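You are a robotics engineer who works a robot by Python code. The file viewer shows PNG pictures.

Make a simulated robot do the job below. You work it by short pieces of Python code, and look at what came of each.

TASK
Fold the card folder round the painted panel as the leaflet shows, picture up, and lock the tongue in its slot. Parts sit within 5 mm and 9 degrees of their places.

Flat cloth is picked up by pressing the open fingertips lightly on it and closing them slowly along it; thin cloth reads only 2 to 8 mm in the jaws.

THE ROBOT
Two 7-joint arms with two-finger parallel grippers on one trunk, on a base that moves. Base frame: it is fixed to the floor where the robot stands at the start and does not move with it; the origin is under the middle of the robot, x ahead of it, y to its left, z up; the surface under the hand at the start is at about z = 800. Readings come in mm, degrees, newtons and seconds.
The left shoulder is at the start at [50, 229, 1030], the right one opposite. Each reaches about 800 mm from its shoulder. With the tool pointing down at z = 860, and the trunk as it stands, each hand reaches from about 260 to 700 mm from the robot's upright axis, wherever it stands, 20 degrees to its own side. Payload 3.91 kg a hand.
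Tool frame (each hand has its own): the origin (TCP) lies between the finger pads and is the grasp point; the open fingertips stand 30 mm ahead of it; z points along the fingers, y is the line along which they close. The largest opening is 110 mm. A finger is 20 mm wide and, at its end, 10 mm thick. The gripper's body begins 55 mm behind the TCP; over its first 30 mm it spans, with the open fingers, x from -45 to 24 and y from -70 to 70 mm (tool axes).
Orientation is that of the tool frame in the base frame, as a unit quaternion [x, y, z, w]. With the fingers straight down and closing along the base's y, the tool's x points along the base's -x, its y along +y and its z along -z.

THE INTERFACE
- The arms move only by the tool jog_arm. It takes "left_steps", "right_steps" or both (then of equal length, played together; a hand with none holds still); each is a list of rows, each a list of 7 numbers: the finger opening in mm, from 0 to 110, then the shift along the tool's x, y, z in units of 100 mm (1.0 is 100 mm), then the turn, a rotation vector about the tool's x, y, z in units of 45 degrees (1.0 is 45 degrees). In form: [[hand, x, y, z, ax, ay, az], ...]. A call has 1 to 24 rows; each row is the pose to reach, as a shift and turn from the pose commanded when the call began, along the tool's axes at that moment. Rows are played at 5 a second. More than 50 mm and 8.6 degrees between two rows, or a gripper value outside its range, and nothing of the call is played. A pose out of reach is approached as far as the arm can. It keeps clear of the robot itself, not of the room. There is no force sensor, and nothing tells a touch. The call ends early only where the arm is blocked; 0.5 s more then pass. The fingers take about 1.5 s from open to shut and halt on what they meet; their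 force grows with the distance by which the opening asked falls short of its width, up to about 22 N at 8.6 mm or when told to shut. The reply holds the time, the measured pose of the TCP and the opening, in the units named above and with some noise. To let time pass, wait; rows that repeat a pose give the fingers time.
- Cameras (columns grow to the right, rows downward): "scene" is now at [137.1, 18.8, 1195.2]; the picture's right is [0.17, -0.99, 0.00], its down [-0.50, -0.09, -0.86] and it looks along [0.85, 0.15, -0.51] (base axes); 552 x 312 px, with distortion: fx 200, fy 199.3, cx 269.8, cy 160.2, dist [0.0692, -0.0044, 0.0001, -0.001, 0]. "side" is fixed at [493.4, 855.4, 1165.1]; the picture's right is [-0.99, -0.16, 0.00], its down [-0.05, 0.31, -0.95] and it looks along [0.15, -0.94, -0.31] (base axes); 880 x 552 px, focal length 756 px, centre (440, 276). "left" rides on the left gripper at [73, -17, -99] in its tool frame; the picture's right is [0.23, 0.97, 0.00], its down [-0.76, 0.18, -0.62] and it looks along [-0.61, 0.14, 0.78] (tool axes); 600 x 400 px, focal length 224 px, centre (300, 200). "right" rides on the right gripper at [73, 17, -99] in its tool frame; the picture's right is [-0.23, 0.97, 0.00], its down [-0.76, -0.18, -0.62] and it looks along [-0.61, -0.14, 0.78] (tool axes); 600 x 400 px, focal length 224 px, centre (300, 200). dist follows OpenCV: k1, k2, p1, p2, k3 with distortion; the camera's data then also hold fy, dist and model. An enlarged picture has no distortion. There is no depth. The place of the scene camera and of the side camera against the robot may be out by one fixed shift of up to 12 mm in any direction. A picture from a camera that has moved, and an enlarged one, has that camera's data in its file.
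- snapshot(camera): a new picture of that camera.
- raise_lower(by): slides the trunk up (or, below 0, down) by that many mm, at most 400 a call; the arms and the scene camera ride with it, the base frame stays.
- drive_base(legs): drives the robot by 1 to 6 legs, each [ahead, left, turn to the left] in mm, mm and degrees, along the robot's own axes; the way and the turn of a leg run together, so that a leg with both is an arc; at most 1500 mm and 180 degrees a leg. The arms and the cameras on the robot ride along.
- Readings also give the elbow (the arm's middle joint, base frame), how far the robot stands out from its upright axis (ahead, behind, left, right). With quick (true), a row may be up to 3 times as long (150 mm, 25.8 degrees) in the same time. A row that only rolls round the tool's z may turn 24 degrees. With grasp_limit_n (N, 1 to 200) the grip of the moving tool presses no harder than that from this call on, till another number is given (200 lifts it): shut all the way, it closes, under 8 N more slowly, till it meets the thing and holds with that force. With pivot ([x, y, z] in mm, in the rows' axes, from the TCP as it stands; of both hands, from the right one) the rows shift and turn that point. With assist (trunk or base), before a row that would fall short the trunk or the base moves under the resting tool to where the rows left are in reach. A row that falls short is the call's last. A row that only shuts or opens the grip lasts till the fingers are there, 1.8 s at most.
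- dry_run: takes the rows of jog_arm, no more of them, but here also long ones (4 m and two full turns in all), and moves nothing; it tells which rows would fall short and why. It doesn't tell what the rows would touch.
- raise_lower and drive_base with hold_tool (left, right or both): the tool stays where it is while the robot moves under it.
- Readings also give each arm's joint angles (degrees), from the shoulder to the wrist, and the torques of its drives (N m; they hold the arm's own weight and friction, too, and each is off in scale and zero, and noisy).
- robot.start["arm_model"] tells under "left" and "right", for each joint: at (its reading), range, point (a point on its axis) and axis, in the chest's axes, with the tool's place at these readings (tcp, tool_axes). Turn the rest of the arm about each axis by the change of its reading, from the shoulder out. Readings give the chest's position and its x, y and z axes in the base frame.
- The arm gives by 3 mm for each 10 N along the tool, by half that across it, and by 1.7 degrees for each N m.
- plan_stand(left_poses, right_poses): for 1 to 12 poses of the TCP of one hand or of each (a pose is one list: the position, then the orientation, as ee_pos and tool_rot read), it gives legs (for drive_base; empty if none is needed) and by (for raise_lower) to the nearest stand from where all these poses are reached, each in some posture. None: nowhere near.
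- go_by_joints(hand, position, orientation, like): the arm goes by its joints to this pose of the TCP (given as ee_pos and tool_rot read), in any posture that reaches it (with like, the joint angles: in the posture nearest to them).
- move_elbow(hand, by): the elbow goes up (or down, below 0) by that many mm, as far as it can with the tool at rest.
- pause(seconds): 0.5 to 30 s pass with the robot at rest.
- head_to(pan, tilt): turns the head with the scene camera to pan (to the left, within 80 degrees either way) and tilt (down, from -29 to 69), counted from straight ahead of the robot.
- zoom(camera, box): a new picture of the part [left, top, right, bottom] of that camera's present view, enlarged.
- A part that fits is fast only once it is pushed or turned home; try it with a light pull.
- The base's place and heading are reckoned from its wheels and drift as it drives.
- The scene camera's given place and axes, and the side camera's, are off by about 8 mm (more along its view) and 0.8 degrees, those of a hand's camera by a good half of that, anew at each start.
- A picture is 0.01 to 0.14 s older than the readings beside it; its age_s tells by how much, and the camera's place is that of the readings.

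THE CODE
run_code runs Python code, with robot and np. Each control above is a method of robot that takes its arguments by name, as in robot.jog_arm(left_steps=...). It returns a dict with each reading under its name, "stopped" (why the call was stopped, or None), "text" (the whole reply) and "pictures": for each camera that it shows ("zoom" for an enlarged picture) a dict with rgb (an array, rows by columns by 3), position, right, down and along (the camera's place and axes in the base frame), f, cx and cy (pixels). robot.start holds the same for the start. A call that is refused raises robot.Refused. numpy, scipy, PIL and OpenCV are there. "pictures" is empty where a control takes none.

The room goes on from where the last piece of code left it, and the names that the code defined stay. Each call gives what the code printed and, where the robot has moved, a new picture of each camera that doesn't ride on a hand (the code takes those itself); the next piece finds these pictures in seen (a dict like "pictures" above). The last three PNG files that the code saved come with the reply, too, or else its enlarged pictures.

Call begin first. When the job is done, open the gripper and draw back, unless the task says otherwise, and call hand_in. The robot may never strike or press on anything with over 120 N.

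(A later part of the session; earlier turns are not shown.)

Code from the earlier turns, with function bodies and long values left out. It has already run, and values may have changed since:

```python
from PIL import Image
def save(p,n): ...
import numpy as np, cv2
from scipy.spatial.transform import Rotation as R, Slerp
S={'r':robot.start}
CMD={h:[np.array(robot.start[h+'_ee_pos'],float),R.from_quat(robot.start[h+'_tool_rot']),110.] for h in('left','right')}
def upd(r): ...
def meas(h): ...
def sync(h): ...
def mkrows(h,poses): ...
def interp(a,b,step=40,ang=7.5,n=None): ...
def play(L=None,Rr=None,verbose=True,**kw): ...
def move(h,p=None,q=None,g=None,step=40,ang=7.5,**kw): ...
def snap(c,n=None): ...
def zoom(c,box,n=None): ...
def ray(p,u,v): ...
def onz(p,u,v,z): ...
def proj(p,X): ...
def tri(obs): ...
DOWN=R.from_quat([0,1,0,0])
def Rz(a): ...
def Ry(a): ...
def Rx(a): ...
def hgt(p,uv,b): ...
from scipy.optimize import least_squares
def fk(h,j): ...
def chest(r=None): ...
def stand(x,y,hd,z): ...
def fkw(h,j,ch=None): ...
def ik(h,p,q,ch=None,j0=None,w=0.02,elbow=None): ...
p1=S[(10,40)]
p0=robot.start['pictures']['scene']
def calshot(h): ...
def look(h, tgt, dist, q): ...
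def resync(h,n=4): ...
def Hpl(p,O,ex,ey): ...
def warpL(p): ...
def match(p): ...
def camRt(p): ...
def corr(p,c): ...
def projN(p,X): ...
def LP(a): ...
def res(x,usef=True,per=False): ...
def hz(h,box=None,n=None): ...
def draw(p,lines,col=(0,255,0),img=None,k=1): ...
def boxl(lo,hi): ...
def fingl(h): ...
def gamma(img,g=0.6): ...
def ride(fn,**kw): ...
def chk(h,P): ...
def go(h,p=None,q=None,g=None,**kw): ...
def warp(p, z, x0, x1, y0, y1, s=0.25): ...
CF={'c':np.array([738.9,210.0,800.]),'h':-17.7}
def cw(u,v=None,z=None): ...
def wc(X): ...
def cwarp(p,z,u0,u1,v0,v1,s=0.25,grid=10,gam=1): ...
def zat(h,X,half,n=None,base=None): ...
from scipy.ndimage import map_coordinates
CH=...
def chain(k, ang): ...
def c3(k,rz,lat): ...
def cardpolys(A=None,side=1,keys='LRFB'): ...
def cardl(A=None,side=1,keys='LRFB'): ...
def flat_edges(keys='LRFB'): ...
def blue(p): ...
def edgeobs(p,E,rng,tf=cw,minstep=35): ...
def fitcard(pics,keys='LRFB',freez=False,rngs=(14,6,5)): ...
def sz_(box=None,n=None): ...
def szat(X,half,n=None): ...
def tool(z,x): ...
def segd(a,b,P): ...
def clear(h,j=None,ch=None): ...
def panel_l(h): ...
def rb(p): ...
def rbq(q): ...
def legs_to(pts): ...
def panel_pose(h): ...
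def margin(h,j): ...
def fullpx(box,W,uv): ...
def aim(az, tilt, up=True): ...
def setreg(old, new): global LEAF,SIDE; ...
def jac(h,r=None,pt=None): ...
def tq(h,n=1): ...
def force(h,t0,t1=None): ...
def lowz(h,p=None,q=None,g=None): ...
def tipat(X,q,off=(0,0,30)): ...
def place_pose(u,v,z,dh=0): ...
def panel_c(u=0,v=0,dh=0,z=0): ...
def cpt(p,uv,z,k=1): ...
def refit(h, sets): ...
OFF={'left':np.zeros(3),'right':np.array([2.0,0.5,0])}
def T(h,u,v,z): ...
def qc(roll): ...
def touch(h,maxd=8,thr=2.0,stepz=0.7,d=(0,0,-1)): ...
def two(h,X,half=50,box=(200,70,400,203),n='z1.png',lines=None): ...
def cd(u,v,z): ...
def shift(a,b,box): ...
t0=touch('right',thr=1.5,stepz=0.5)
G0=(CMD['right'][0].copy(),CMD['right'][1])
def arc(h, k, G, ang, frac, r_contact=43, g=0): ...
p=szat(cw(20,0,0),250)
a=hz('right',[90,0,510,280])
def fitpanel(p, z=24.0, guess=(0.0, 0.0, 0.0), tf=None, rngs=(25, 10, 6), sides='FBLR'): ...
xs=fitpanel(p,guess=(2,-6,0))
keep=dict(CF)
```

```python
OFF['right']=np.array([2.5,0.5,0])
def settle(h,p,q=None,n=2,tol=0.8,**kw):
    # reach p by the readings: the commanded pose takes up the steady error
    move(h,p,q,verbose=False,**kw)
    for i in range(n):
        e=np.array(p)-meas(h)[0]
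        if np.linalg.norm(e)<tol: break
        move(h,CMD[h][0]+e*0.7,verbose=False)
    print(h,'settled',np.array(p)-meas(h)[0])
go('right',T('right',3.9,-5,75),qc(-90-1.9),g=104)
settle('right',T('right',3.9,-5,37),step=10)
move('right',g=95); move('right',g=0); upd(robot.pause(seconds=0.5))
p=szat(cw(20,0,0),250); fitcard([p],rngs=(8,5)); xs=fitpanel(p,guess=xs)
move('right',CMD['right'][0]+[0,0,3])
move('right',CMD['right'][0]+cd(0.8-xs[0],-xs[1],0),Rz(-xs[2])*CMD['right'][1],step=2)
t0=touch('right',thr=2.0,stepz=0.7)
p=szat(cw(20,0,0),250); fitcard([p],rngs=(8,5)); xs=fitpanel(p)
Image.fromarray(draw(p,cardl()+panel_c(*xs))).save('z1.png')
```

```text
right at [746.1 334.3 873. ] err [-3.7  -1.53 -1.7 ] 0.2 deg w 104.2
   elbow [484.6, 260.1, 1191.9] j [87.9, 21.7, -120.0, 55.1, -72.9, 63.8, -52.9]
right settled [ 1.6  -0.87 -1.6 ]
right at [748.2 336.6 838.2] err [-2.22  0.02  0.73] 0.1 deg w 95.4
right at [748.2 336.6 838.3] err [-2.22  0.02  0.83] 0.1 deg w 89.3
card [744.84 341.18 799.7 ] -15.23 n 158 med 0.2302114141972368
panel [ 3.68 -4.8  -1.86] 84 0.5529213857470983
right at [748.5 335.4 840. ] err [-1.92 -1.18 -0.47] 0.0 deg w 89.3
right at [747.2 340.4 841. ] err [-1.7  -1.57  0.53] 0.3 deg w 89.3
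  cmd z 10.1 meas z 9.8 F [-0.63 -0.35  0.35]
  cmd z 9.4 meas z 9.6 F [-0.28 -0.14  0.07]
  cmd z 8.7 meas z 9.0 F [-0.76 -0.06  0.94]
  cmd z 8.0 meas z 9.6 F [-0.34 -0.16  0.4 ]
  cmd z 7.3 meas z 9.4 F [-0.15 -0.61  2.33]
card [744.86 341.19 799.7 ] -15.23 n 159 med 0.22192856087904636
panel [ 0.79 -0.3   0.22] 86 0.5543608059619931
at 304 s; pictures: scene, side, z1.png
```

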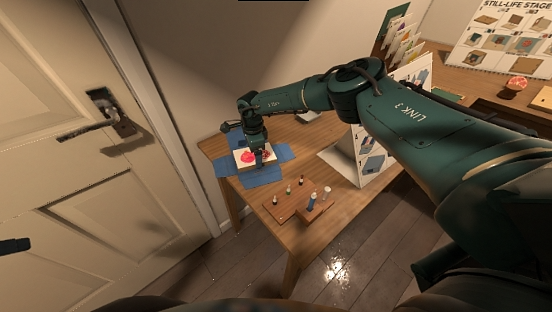

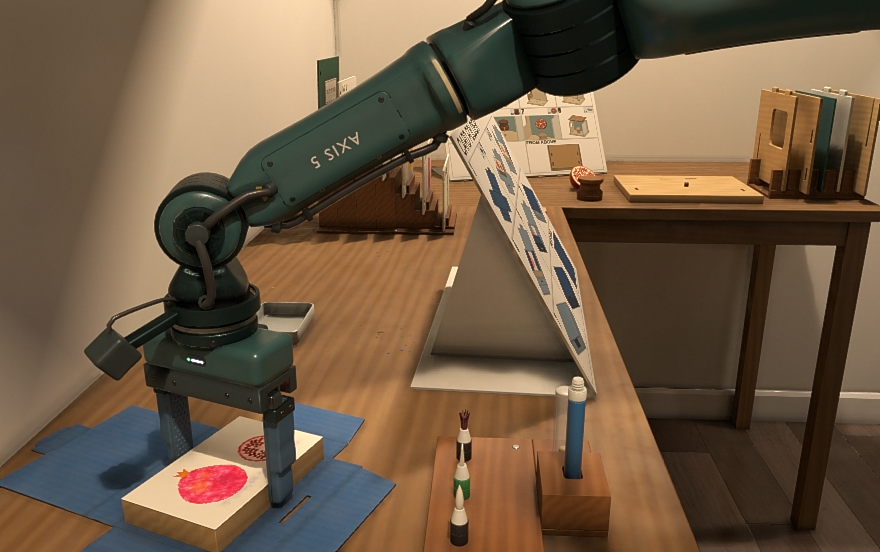

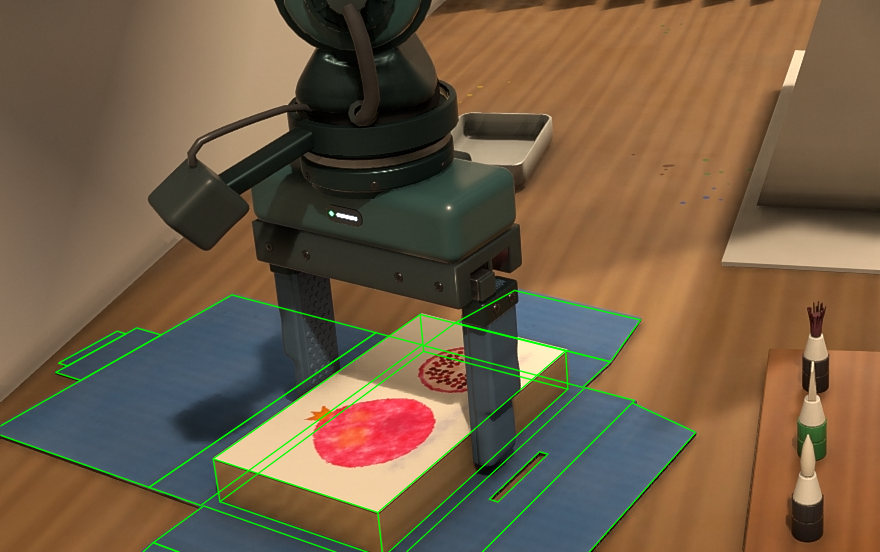

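```python
move('right',CMD['right'][0]+[0,0,-1.5]); print(force('right',t0,tq('right',2)))
qL=aim(-70,60); cor_=np.array([10,10,30.])
def Lp(u,v,z,q=None,o=None): return tipat(T('left',u,v,z),qL if q is None else q,cor_ if o is None else o)
go('left',Lp(-40,260,90),qL,g=0); print(clear('left'))
go('left',Lp(-25,175,-14),step=25); print(clear('left'))
upd(robot.pause(seconds=0.5))
a=hz('left',[150,30,450,230]); b=hz('right',[150,0,450,200]); ph=zoom('scene',[170,110,300,190])
Image.fromarray(np.hstack([draw(a,cardl()+fingl('left')),b['rgb'],cv2.resize(ph['rgb'],(700,400))])).save('z1.png')
```

```text
right at [746.1 342.1 839. ] err [-2.8   0.13  3.53] 0.5 deg w 89.3
[-0.9  -0.52  5.11]
left at [772.9 635.4 896.4] err [-0.49  0.3   0.36] 0.5 deg w 0.3
   elbow [530.7, 1007.7, 1084.9] j [58.7, 41.2, -83.7, 82.7, -64.8, 19.8, -53.5]
{'upper': 740, 'fore': 626, 'wrist': 545, 'body': 528, 'cam': 554, 'camz': 985, 'elbow': array([ 531., 1009., 1085.])}
left at [761.4 548.4 791.4] err [-4.12 -0.74 -0.64] 0.4 deg w 0.3
   elbow [519.3, 905.9, 1006.0] j [46.4, 19.8, -75.8, 59.1, -63.2, 18.7, -69.9]
{'upper': 709, 'fore': 540, 'wrist': 444, 'body': 428, 'cam': 473, 'camz': 881, 'elbow': array([ 521.,  907., 1009.])}
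at 309 s; pictures: scene, side, z1.png
```

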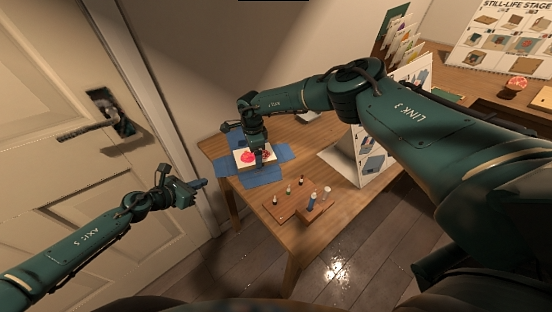

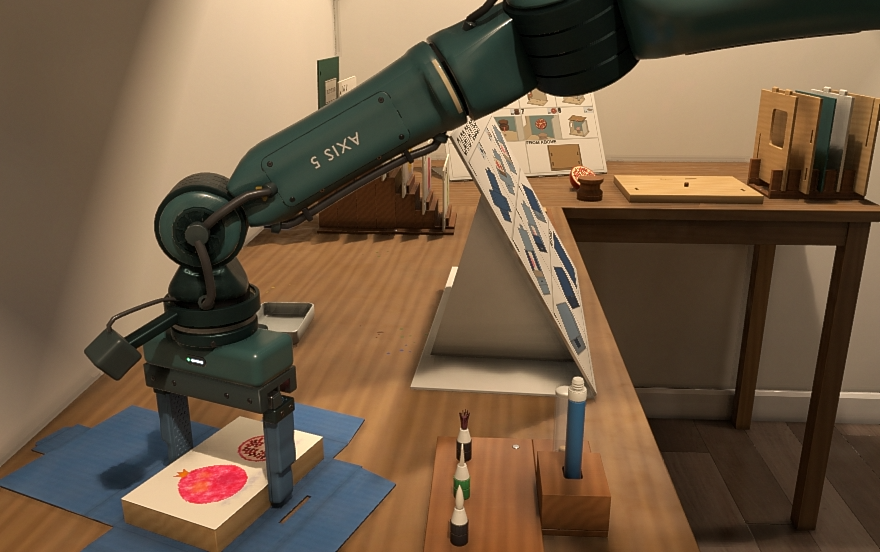

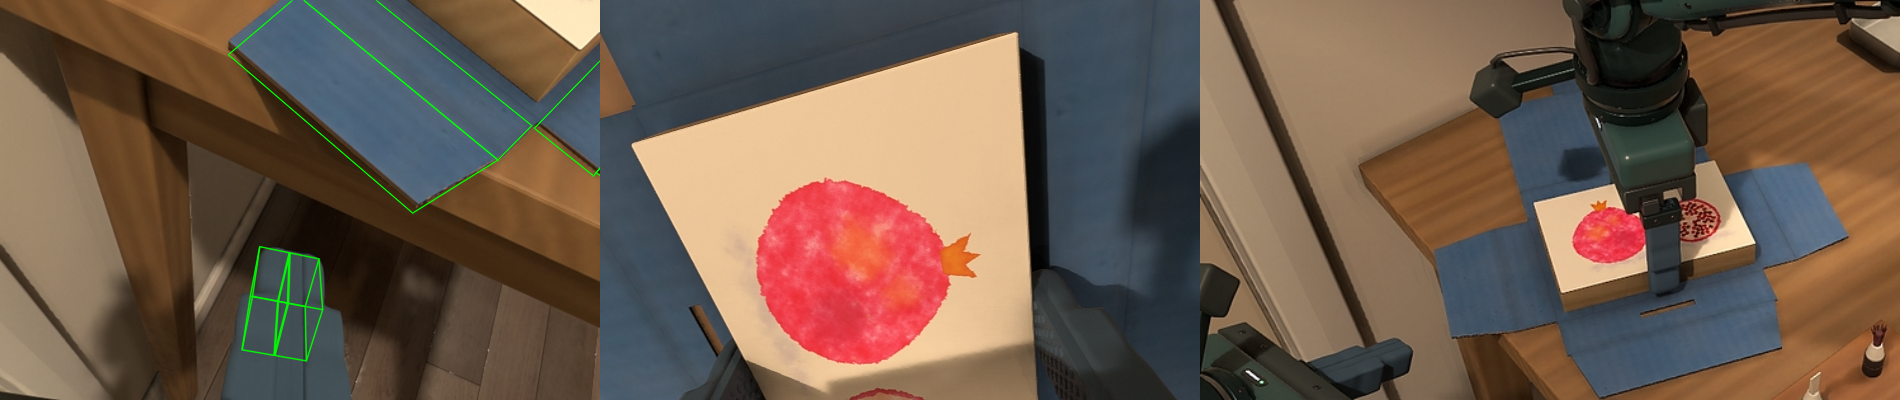

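```python
def Larc(a,r=58,u=-20): 
    a=np.radians(a); return Lp(u,75+r*np.cos(a)+np.sin(a),1+r*np.sin(a)-np.cos(a))
def three(X,n='z1.png',A=None,lbox=(150,0,450,200)):
    a=hz('left',lbox); b=hz('right',[150,0,450,200]); ph=zoom('scene',[190,120,280,180])
    L=cardl(A) if A else []
    Image.fromarray(np.hstack([draw(a,L),draw(b,L),cv2.resize(ph['rgb'],(700,400))])).save(n); return a,b,ph
go('left',Lp(-20,134,-17),step=10)
tl=tq('left',3)
for a_ in(-5,0,5,10,15,20,25,30,35):
    move('left',Larc(a_),verbose=False); print(a_,force('left',tl,tq('left',2)),force('right',t0))
a,b,ph=three(None,A={'L':[35,0]})
```

```text
left at [758.3 506.9 788.9] err [-1.27 -1.37 -0.14] 0.4 deg w 0.3
   elbow [525.2, 872.9, 1008.2] j [47.8, 13.4, -78.0, 54.1, -64.5, 16.6, -67.7]
-5 [-0.55  0.74 -0.17] [-0.9  -0.46  5.91]
0 [-1.18  1.07  0.75] [-0.99 -0.73  5.6 ]
5 [-1.39  0.77  0.14] [-0.53 -0.65  4.85]
10 [-1.26 -0.   -0.52] [-0.9  -0.72  6.09]
15 [-1.44  1.01 -0.02] [-0.65 -0.84  4.8 ]
20 [-2.95  2.5   1.36] [-0.85 -0.64  4.38]
25 [-2.1   0.54 -0.03] [-0.91 -0.76  5.17]
30 [-1.78 -0.16 -0.92] [-1.23 -0.41  5.49]
35 [-3.18  3.22  1.25] [-0.38 -0.81  4.66]
at 323 s; pictures: scene, side, z1.png
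```

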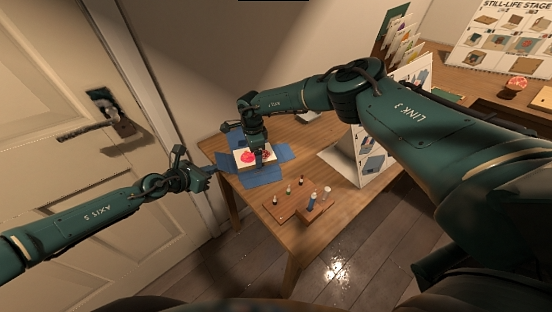

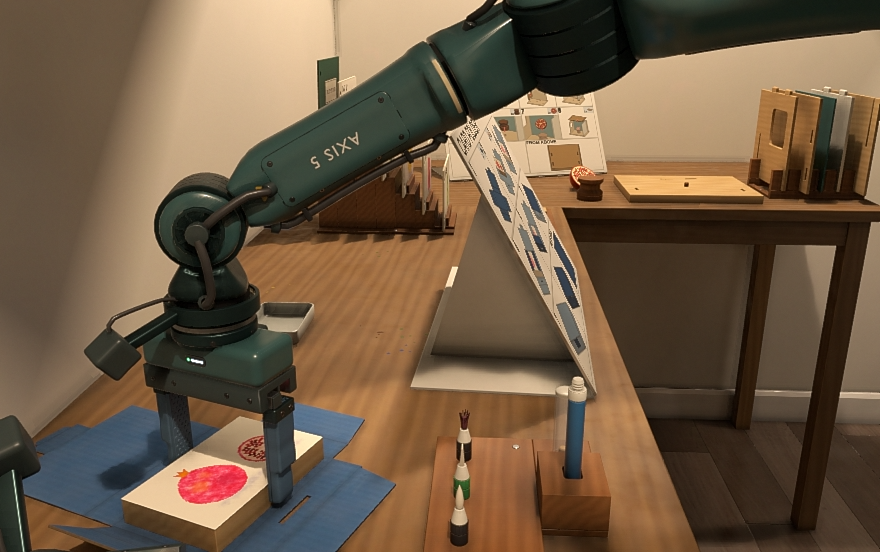

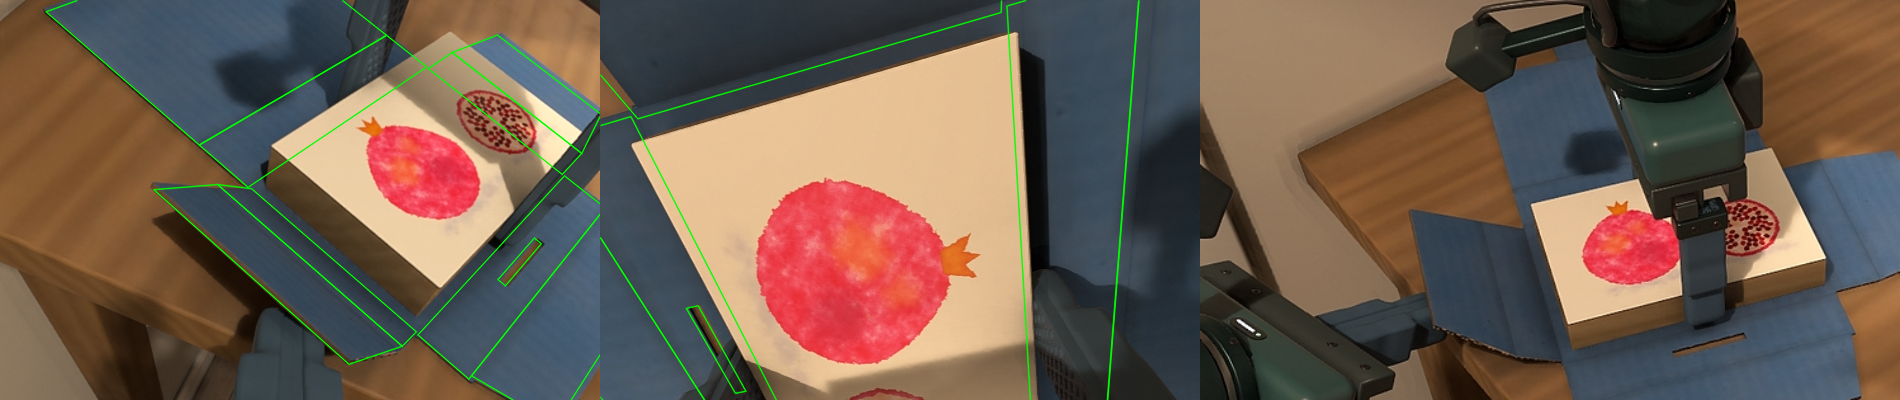

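```python
def onlat(p,uv,k,lat,kk=1):
    # ray onto the plane of lateral coordinate lat of chain k -> (distance out, height)
    o,d=ray(p,(uv[0]+.5)/kk,(uv[1]+.5)/kk); o=wc(o); d=Rz(CF['h']).inv().apply(d); e=np.array([*CH[k][0],0.]); l=np.array([-e[1],e[0],0])
    X=o+d*(lat-o@l)/(d@l); return np.array([X@e,X[2]])
def angs(pts):
    A=[np.degrees(np.arctan2(*(b-a)[::-1])) for a,b in zip(pts[:-1],pts[1:])]
    print('pts',np.array(pts).round(1).tolist(),'abs',np.round(A,1),'len',[round(float(np.linalg.norm(b-a)),1) for a,b in zip(pts[:-1],pts[1:])])
aH=zat('left',cw(0,100,15),60)
go('left',Larc(35)+cd(-10,25,-20),step=10); upd(robot.pause(seconds=1))
aF=zat('left',cw(0,100,15),60)
Image.fromarray(np.hstack([draw(aH,cardl({'L':[28,14]},keys='L'),k=1.5),draw(aF,cardl({'L':[10,0]},keys='L'),k=1.5)])).save('z1.png')
```

```text
left at [752.4 523.5 819. ] err [-1.23 -0.98 -0.49] 0.3 deg w 0.3
   elbow [543.3, 902.3, 1036.3] j [53.7, 20.5, -87.0, 65.4, -67.9, 12.1, -54.9]
at 325 s; pictures: scene, side, z1.png
```

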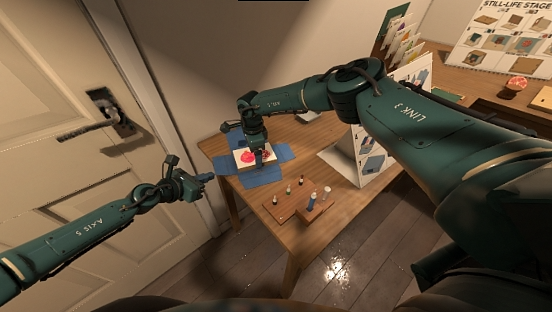

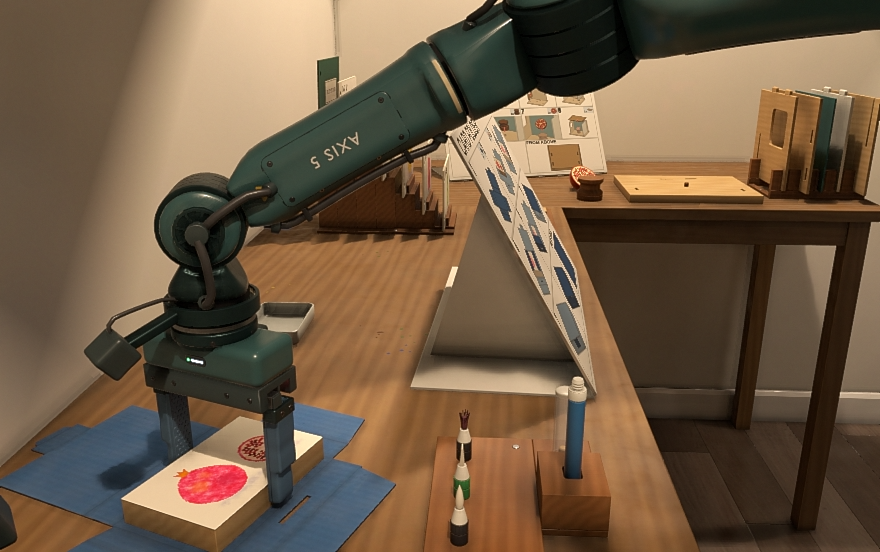

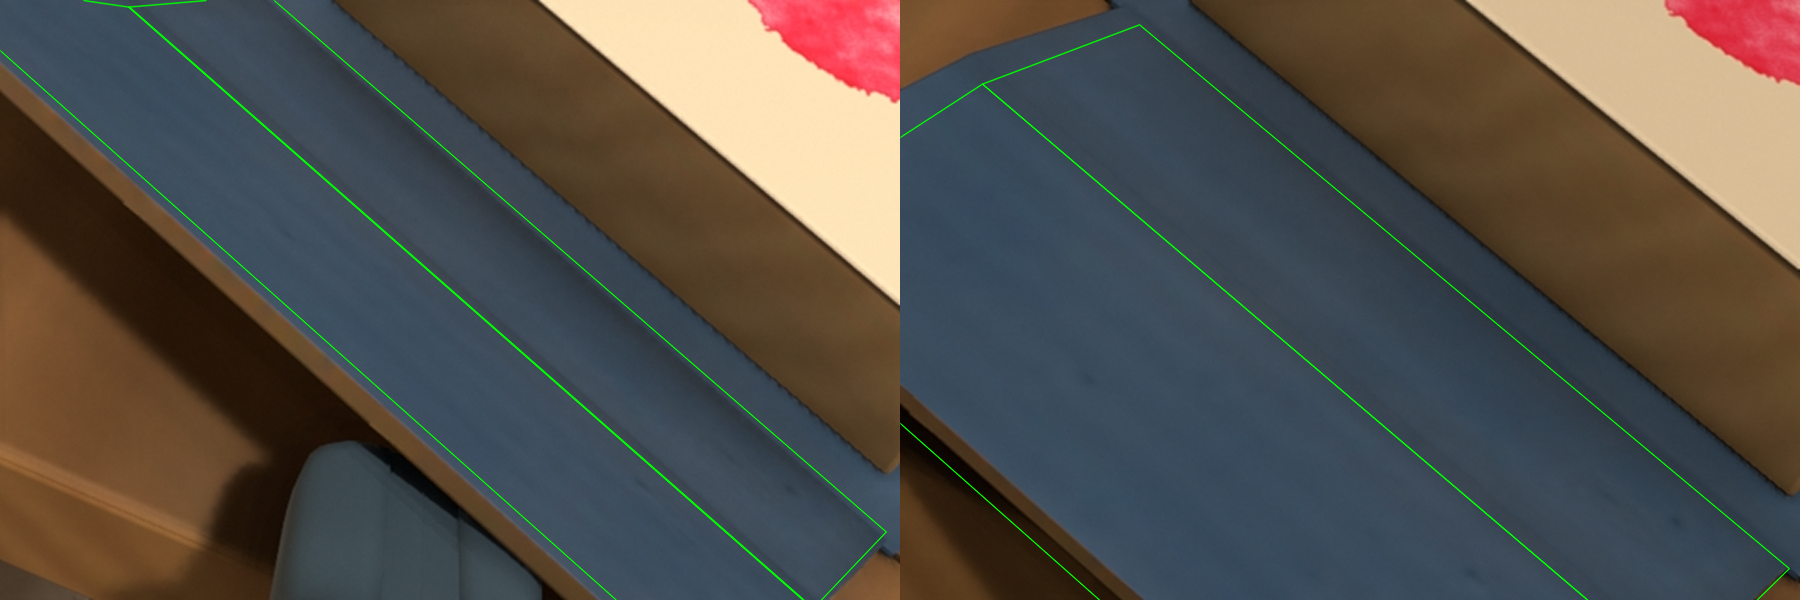

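```python
go('left',Larc(8,60),step=8,verbose=False)
P=[(Larc(a_,r_),qL,0) for a_,r_ in((15,59),(22,57),(30,54),(38,50),(46,45),(54,39),(62,33),(70,28),(78,25),(86,24),(92,24))]
play(P,None); upd(robot.pause(seconds=0.5)); print(wc(meas('left')[0]+meas('left')[1].apply(cor_)))
a,b,ph=three(None,A={'L':[90,0]})
```

```text
left at [742.5 451.8 829.2] err [-1.61  0.3  -1.86] 0.3 deg w 0.3
[-21.71  74.97  23.33]
at 329 s; pictures: scene, side, z1.png
```

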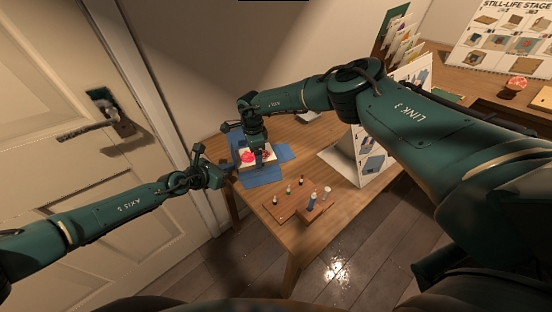

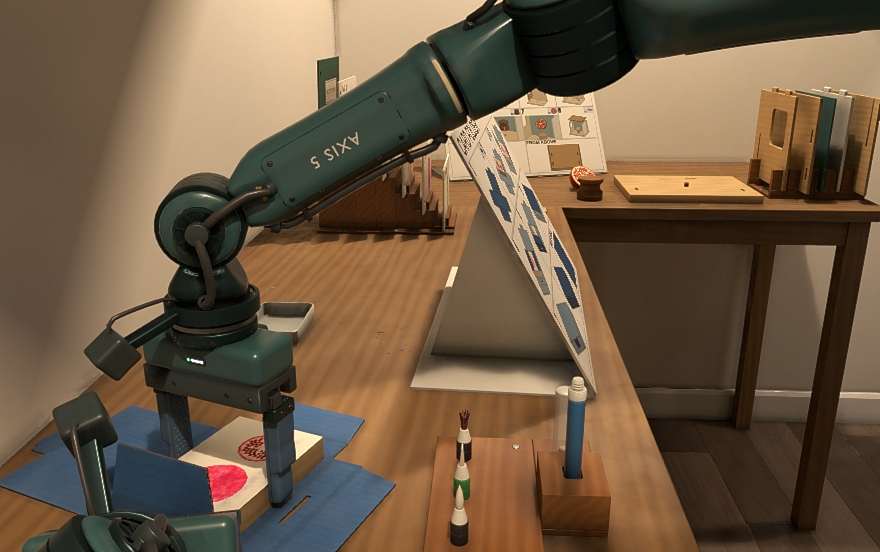

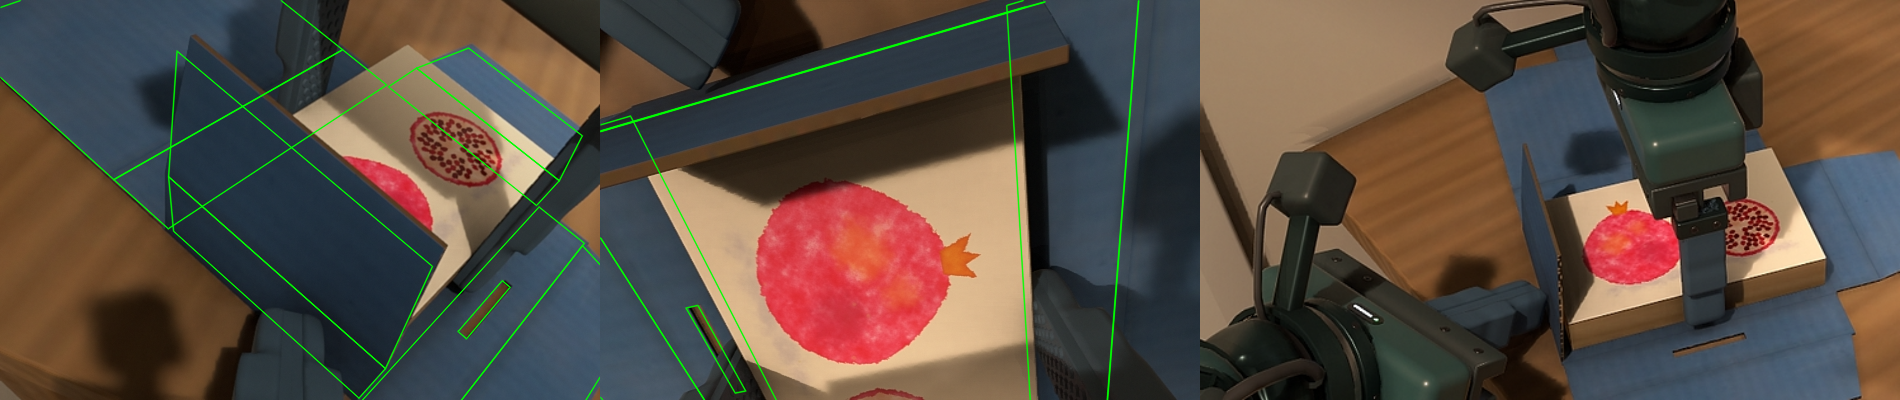

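```python
move('left',CMD['left'][0]+cd(0,-2,0)); upd(robot.pause(seconds=0.5)); b1_=hz('right',[150,0,450,200]); print(force('right',t0,tq('right',2)))
go('left',CMD['left'][0]+cd(-15,40,10),step=8); upd(robot.pause(seconds=1)); b2_=hz('right',[150,0,450,200])
a=hz('left',[150,0,450,200])
Image.fromarray(np.hstack([draw(b1_,cardl({'L':[100,0]},keys='L')),draw(b2_,cardl({'L':[85,0]},keys='L')),draw(a,cardl({'L':[85,0]},keys='L'))])).save('z1.png')
```

```text
left at [742.1 448.8 831.6] err [-1.49 -0.77  0.54] 0.3 deg w 0.3
[-0.61 -0.71  5.71]
left at [737.4 490.  842. ] err [-2.22 -2.1   0.94] 0.3 deg w 0.3
   elbow [573.3, 881.9, 1083.6] j [66.4, 17.1, -106.5, 69.5, -69.6, 1.1, -35.7]
at 333 s; pictures: scene, side, z1.png
```

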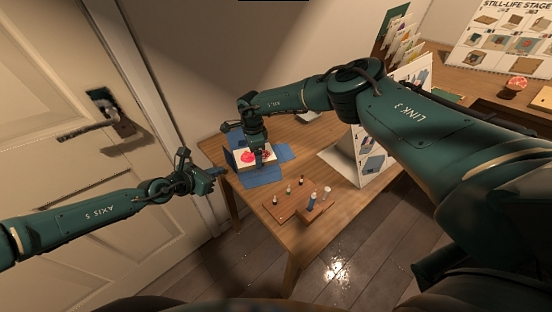

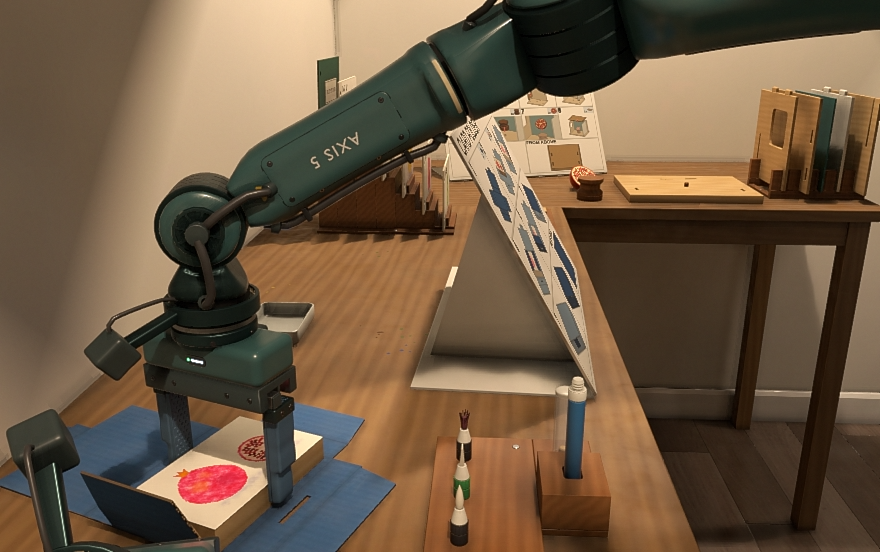

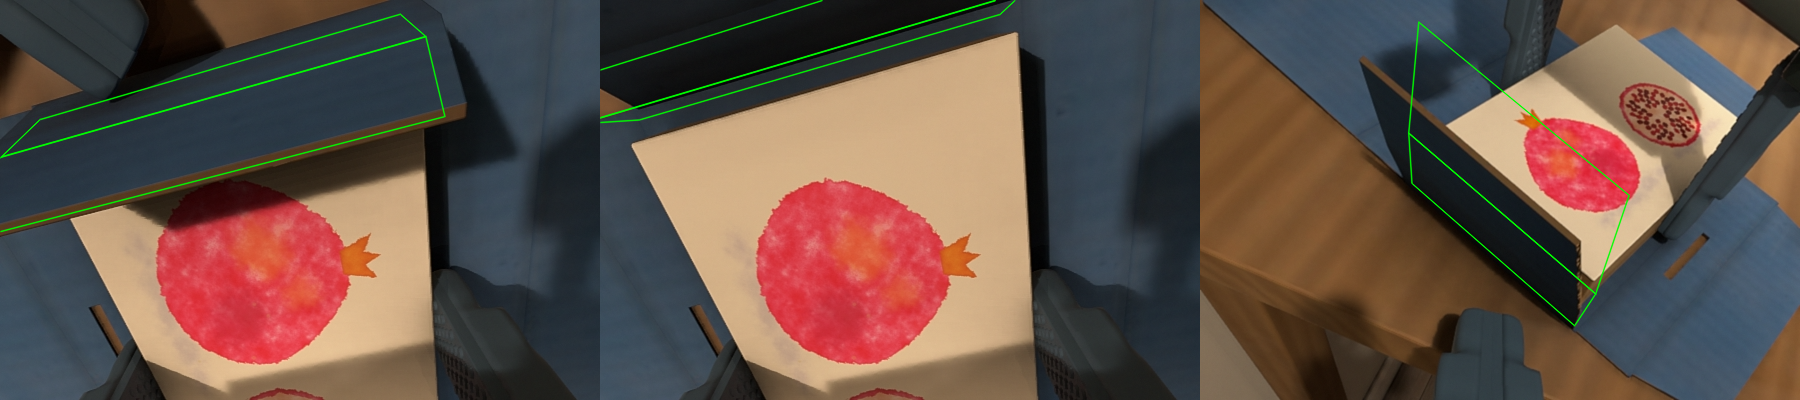

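```python
print(onlat(a,(1580-1200,240),'L',42),onlat(a,(1366-1200,58),'L',-42))
angs([np.array([75,1.]),onlat(a,(380,240),'L',42)])
s1=szat(cw(0,90,35),100); upd(robot.pause(seconds=10)); s2=szat(cw(0,90,35),100)
Image.fromarray(np.hstack([draw(s1,cardl({'L':[62,0]},keys='L')),draw(s2,cardl({'L':[62,0]},keys='L'))])).save('z1.png')
```

```text
[103.24  71.28] [101.36  69.47]
pts [[75.0, 1.0], [103.2, 71.3]] abs [68.1] len [75.7]
at 343 s; pictures: scene, side, z1.png
```

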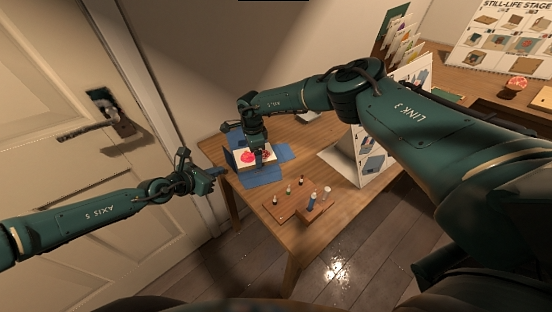

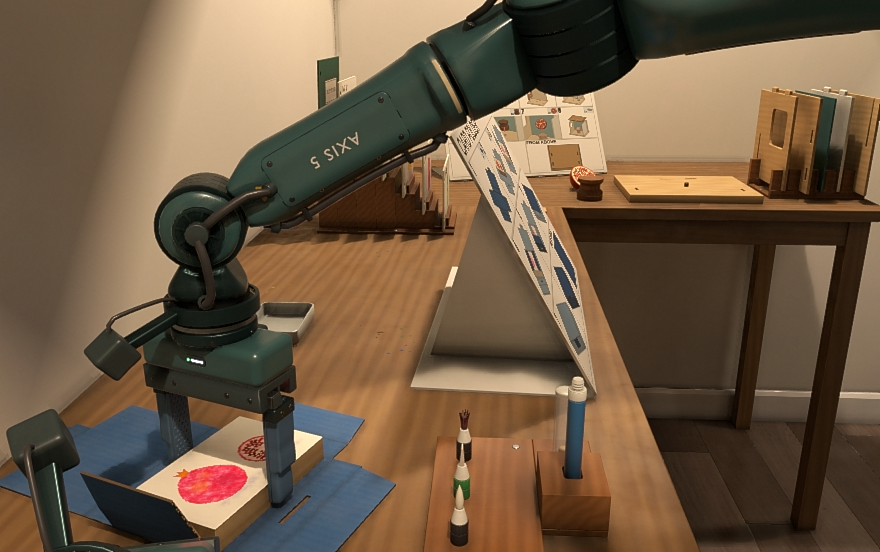

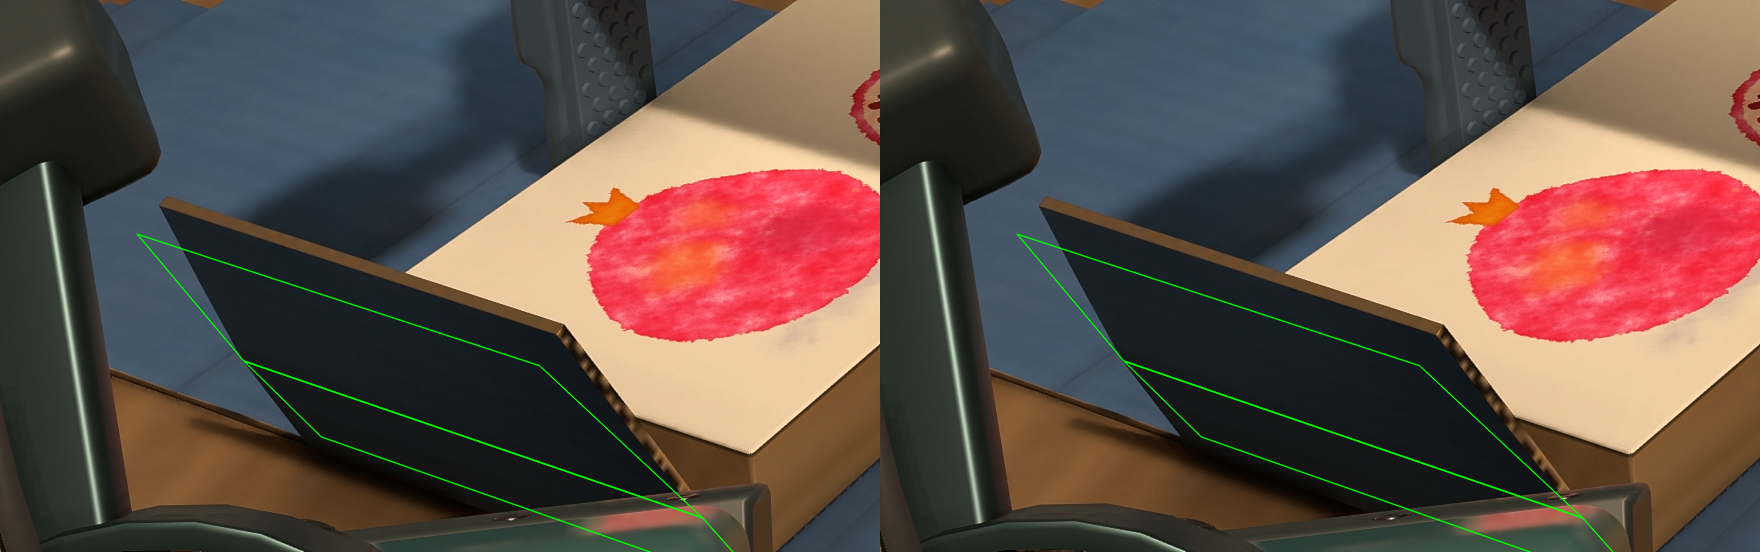

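```python
def armgap():
    P={h:fkw(h,S['r'][h+'_joint angles']) for h in CMD}
    def pts(h):
        p,M,j=P[h]; return np.vstack([np.linspace(j[3],j[5],15),np.linspace(j[5],p+M@[0,0,-70],8)])
    return round(np.linalg.norm(pts('left')[:,None]-pts('right')[None],axis=2).min())
go('left',T('left',-100,190,130),aim(-70,40),g=16)
go('left',T('left',-130,150,120),Rz(CF['h']+90)*DOWN)
go('left',T('left',-136,100,110),qc(0)); print(armgap())
go('left',T('left',-135,35,60),qc(0),step=20); print(armgap())
go('left',T('left',-135,35,34),qc(0),step=10); print(armgap())
tl=touch('left',thr=1.5,stepz=0.5)
a=hz('left',[225,110,375,210]); ph=zoom('scene',[225,145,300,195]); s1=szat(cw(-120,20,0),60)
Image.fromarray(np.hstack([gamma(a['rgb'],.7),cv2.resize(ph['rgb'],(700,400)),cv2.resize(s1['rgb'],(640,400))])).save('z1.png')
```

```text
left at [695.7 551.4 930.5] err [-2.6   0.61  0.8 ] 0.4 deg w 16.1
   elbow [586.9, 844.7, 1306.3] j [111.0, 9.1, -146.7, 96.9, -8.8, -3.1, -53.2]
Traceback (most recent call last):
  File "code68", line 8, in <module>
    go('left',T('left',-130,150,120),Rz(CF['h']+90)*DOWN)
    ~~^^^^^^^^^^^^^^^^^^^^^^^^^^^^^^^^^^^^^^^^^^^^^^^^^^^
  File "code21", line 17, in go
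    if 'every row' not in tx: raise RuntimeError(tx)
                              ^^^^^^^^^^^^^^^^^^^^^^
RuntimeError: left hand would fall short: row 1 (row 1: joint 7 at its end (1 is at the shoulder); short by 40.0 mm and 42.0 degrees; another posture of the arm reaches the last pose; with assist the robot looks for a place from which the rows are in reach)
at 345 s; pictures: scene, side
```

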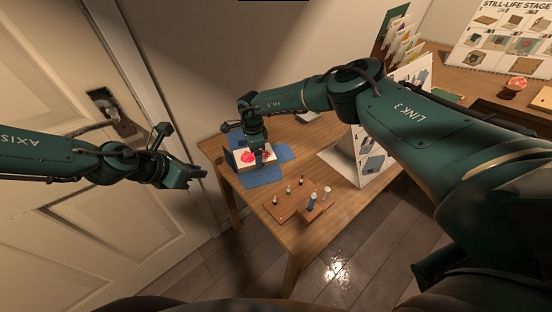

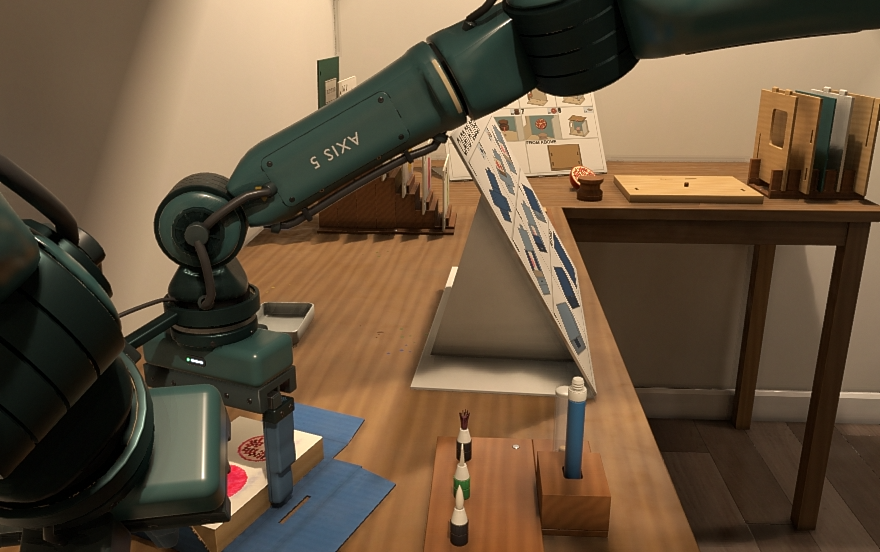

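```python
tgt=np.array([600,660,1030.])
for q_ in(aim(-60,50),aim(-50,60),aim(-70,60)):
    print(chk('left',[(np.array([640,640,1000.]),q_,16)]))
j,e,pts=ik('left',tgt,Rz(30)*DOWN,j0=[95,40,-90,100,-90,90,-90]); print(j,e)
```

```text
every row is in reach
every row is in reach
every row is in reach
[ 91.57  32.58 -90.13 113.32 -88.47  90.15 -59.31] 0.0032364844113609128
at 345 s; pictures: scene, side
```

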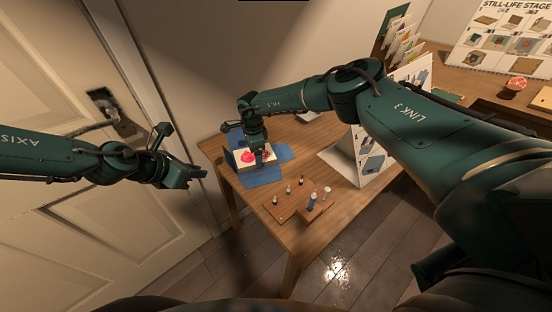

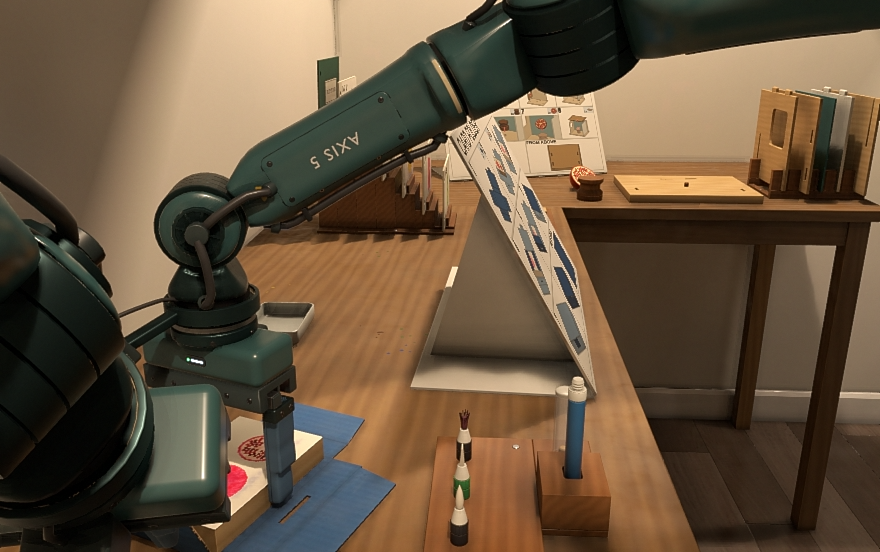

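```python
go('left',[620,660,1000],aim(-60,50))
def byj(h,p,q,like):
    r=upd(robot.go_by_joints(hand=h,position=[float(x) for x in p],orientation=[float(x) for x in q.as_quat()],like=[float(x) for x in like]))
    CMD[h][0]=np.array(p,float); CMD[h][1]=q; print(meas(h)[0]-p,r[h+'_joint angles'])
byj('left',tgt,Rz(30)*DOWN,j)
go('left',T('left',-136,120,120),qc(0)); print(armgap())
go('left',T('left',-135,35,60),qc(0),step=20); print(armgap())
go('left',T('left',-135,35,34),qc(0),step=10); print(armgap())
tl=touch('left',thr=1.5,stepz=0.5)
a=hz('left',[225,110,375,210]); ph=zoom('scene',[225,145,300,195]); s1=szat(cw(-120,20,0),60)
Image.fromarray(np.hstack([gamma(a['rgb'],.7),cv2.resize(ph['rgb'],(700,400)),cv2.resize(s1['rgb'],(640,400))])).save('z1.png')
```

```text
left at [ 620.9  659.1 1000.1] err [ 0.9 -0.9  0.1] 0.3 deg w 16.1
   elbow [538.4, 1008.1, 1322.6] j [121.0, 40.2, -146.8, 132.5, 1.8, -24.5, -75.8]
[ 0.4 -0.4 -0.7] [90.7, 32.9, -89.6, 113.4, -89.0, 90.3, -59.8]
left at [644.5 492.8 919.3] err [-0.67  0.09 -0.4 ] 0.2 deg w 16.1
   elbow [586.7, 783.9, 1160.0] j [80.4, -0.6, -96.6, 71.0, -97.0, 80.9, -112.7]
172
left at [623.4 410.  861. ] err [-0.4  -0.43  1.3 ] 0.1 deg w 16.1
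   elbow [532.2, 688.7, 1123.1] j [72.8, -20.5, -99.6, 43.1, -98.8, 76.1, -119.4]
101
left at [624.6 409.  835.7] err [ 0.8  -1.43  2.  ] 0.1 deg w 16.1
   elbow [518.9, 677.9, 1114.6] j [69.6, -22.7, -100.9, 37.2, -99.5, 73.6, -122.3]
108
  cmd z 3.5 meas z 5.5 F [-0.05  0.23  0.91]
  cmd z 3.0 meas z 3.7 F [0.05 0.3  0.56]
  cmd z 2.5 meas z 3.7 F [0.12 0.16 0.24]
  cmd z 2.0 meas z 3.5 F [0.02 0.27 0.81]
  cmd z 1.5 meas z 1.6 F [0.03 0.18 0.37]
  cmd z 1.0 meas z 0.8 F [0.02 0.32 0.85]
  cmd z 0.5 meas z 1.1 F [0.05 0.32 0.99]
  cmd z 0.0 meas z 1.1 F [0.1  0.18 0.24]
  cmd z -0.5 meas z 0.2 F [0.02 0.29 0.96]
  cmd z -1.0 meas z 0.2 F [0.13 0.23 0.34]
  cmd z -1.5 meas z 0.2 F [-1.02  0.95  2.34]
at 365 s; pictures: scene, side, z1.png
```

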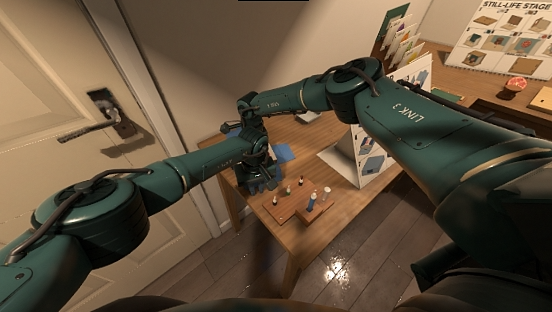

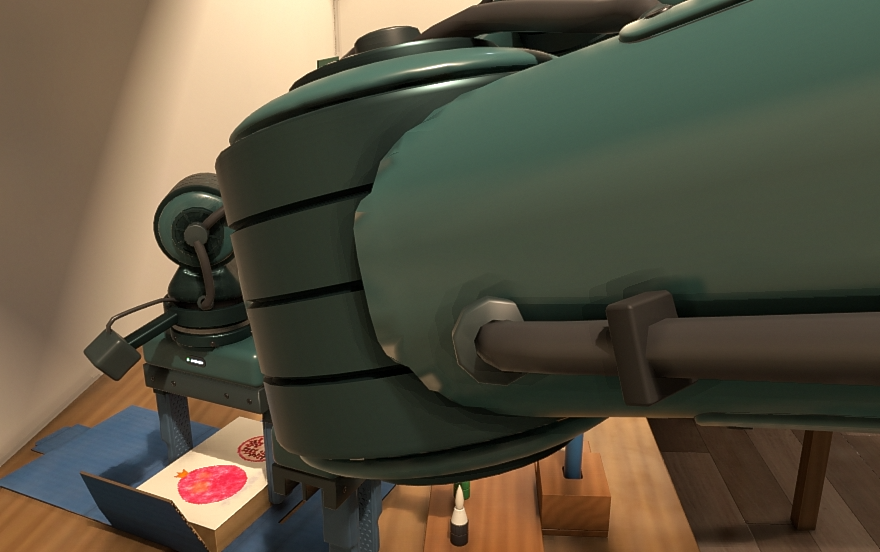

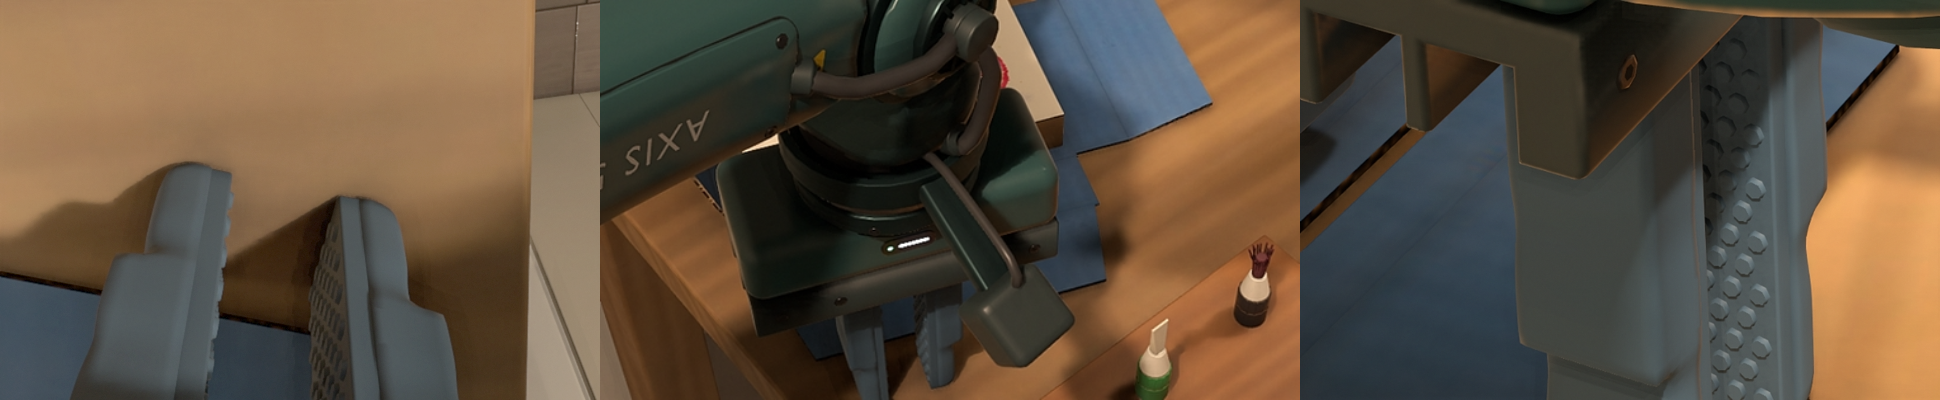

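```python
move('right',CMD['right'][0]+[0,0,-1.5]); print(force('right',t0,tq('right',2)))
move('left',CMD['left'][0]+[0,0,0.4],verbose=False)
ims=[]
for i in range(10):
    move('left',CMD['left'][0]+cd(1,0,0),verbose=False); F=Rz(CF['h']).inv().apply(force('left',tl,tq('left',2)))
    print(wc(CMD['left'][0]),wc(meas('left')[0]),F)
    if F[0]<-3 and i>3: break
for i in range(6):
    ims.append(gamma(hz('left',[250,150,350,216])['rgb'],.7))
    move('left',CMD['left'][0]+cd(0.3,0,1.5),verbose=False); F=Rz(CF['h']).inv().apply(force('left',tl,tq('left',2)))
    print(wc(CMD['left'][0]),wc(meas('left')[0]),F)
Image.fromarray(np.vstack([np.hstack(ims[:3]),np.hstack(ims[3:])])).save('z1.png')
```

```text
right at [746.1 342.6 838.9] err [-2.8   0.63  4.93] 0.5 deg w 89.3
[-2.54 -0.71  9.57]
[-134.    35.    28.9] [-133.61   35.24   31.  ] [-1.23 -0.21  2.1 ]
[-133.    35.    28.9] [-133.63   33.78   30.1 ] [0.13 0.59 1.71]
[-132.    35.    28.9] [-133.48   33.62   30.1 ] [-1.09  0.95  2.02]
[-131.    35.    28.9] [-131.46   35.31   31.2 ] [-0.17  0.77  1.91]
[-130.    35.    28.9] [-130.96   35.03   31.2 ] [-0.19  0.65  2.51]
[-129.    35.    28.9] [-129.25   34.05   30.1 ] [0.51 0.7  0.8 ]
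[-128.    35.    28.9] [-128.8    35.83   30.7 ] [-0.14  0.24  0.47]
[-127.    35.    28.9] [-127.96   36.57   30.8 ] [-0.74  0.63  0.62]
[-126.    35.    28.9] [-127.84   36.5    30.8 ] [-0.56  1.22  0.86]
[-125.    35.    28.9] [-127.48   36.7    30.8 ] [-0.8   0.99  0.42]
[-124.7   35.    30.4] [-128.77   35.73   30.4 ] [-2.65  2.04 -0.95]
[-124.4   35.    31.9] [-126.45   35.95   32.5 ] [-2.75  1.24 -0.97]
[-124.1   35.    33.4] [-127.18   36.37   33.9 ] [-2.85  2.03 -1.33]
[-123.8   35.    34.9] [-126.14   35.2    35.  ] [-2.94  1.03 -1.11]
[-123.5   35.    36.4] [-124.77   37.03   36.7 ] [-1.13  0.58 -1.3 ]
[-123.2   35.    37.9] [-122.76   37.26   37.6 ] [ 0.84  0.84 -0.54]
at 383 s; pictures: scene, side, z1.png
```

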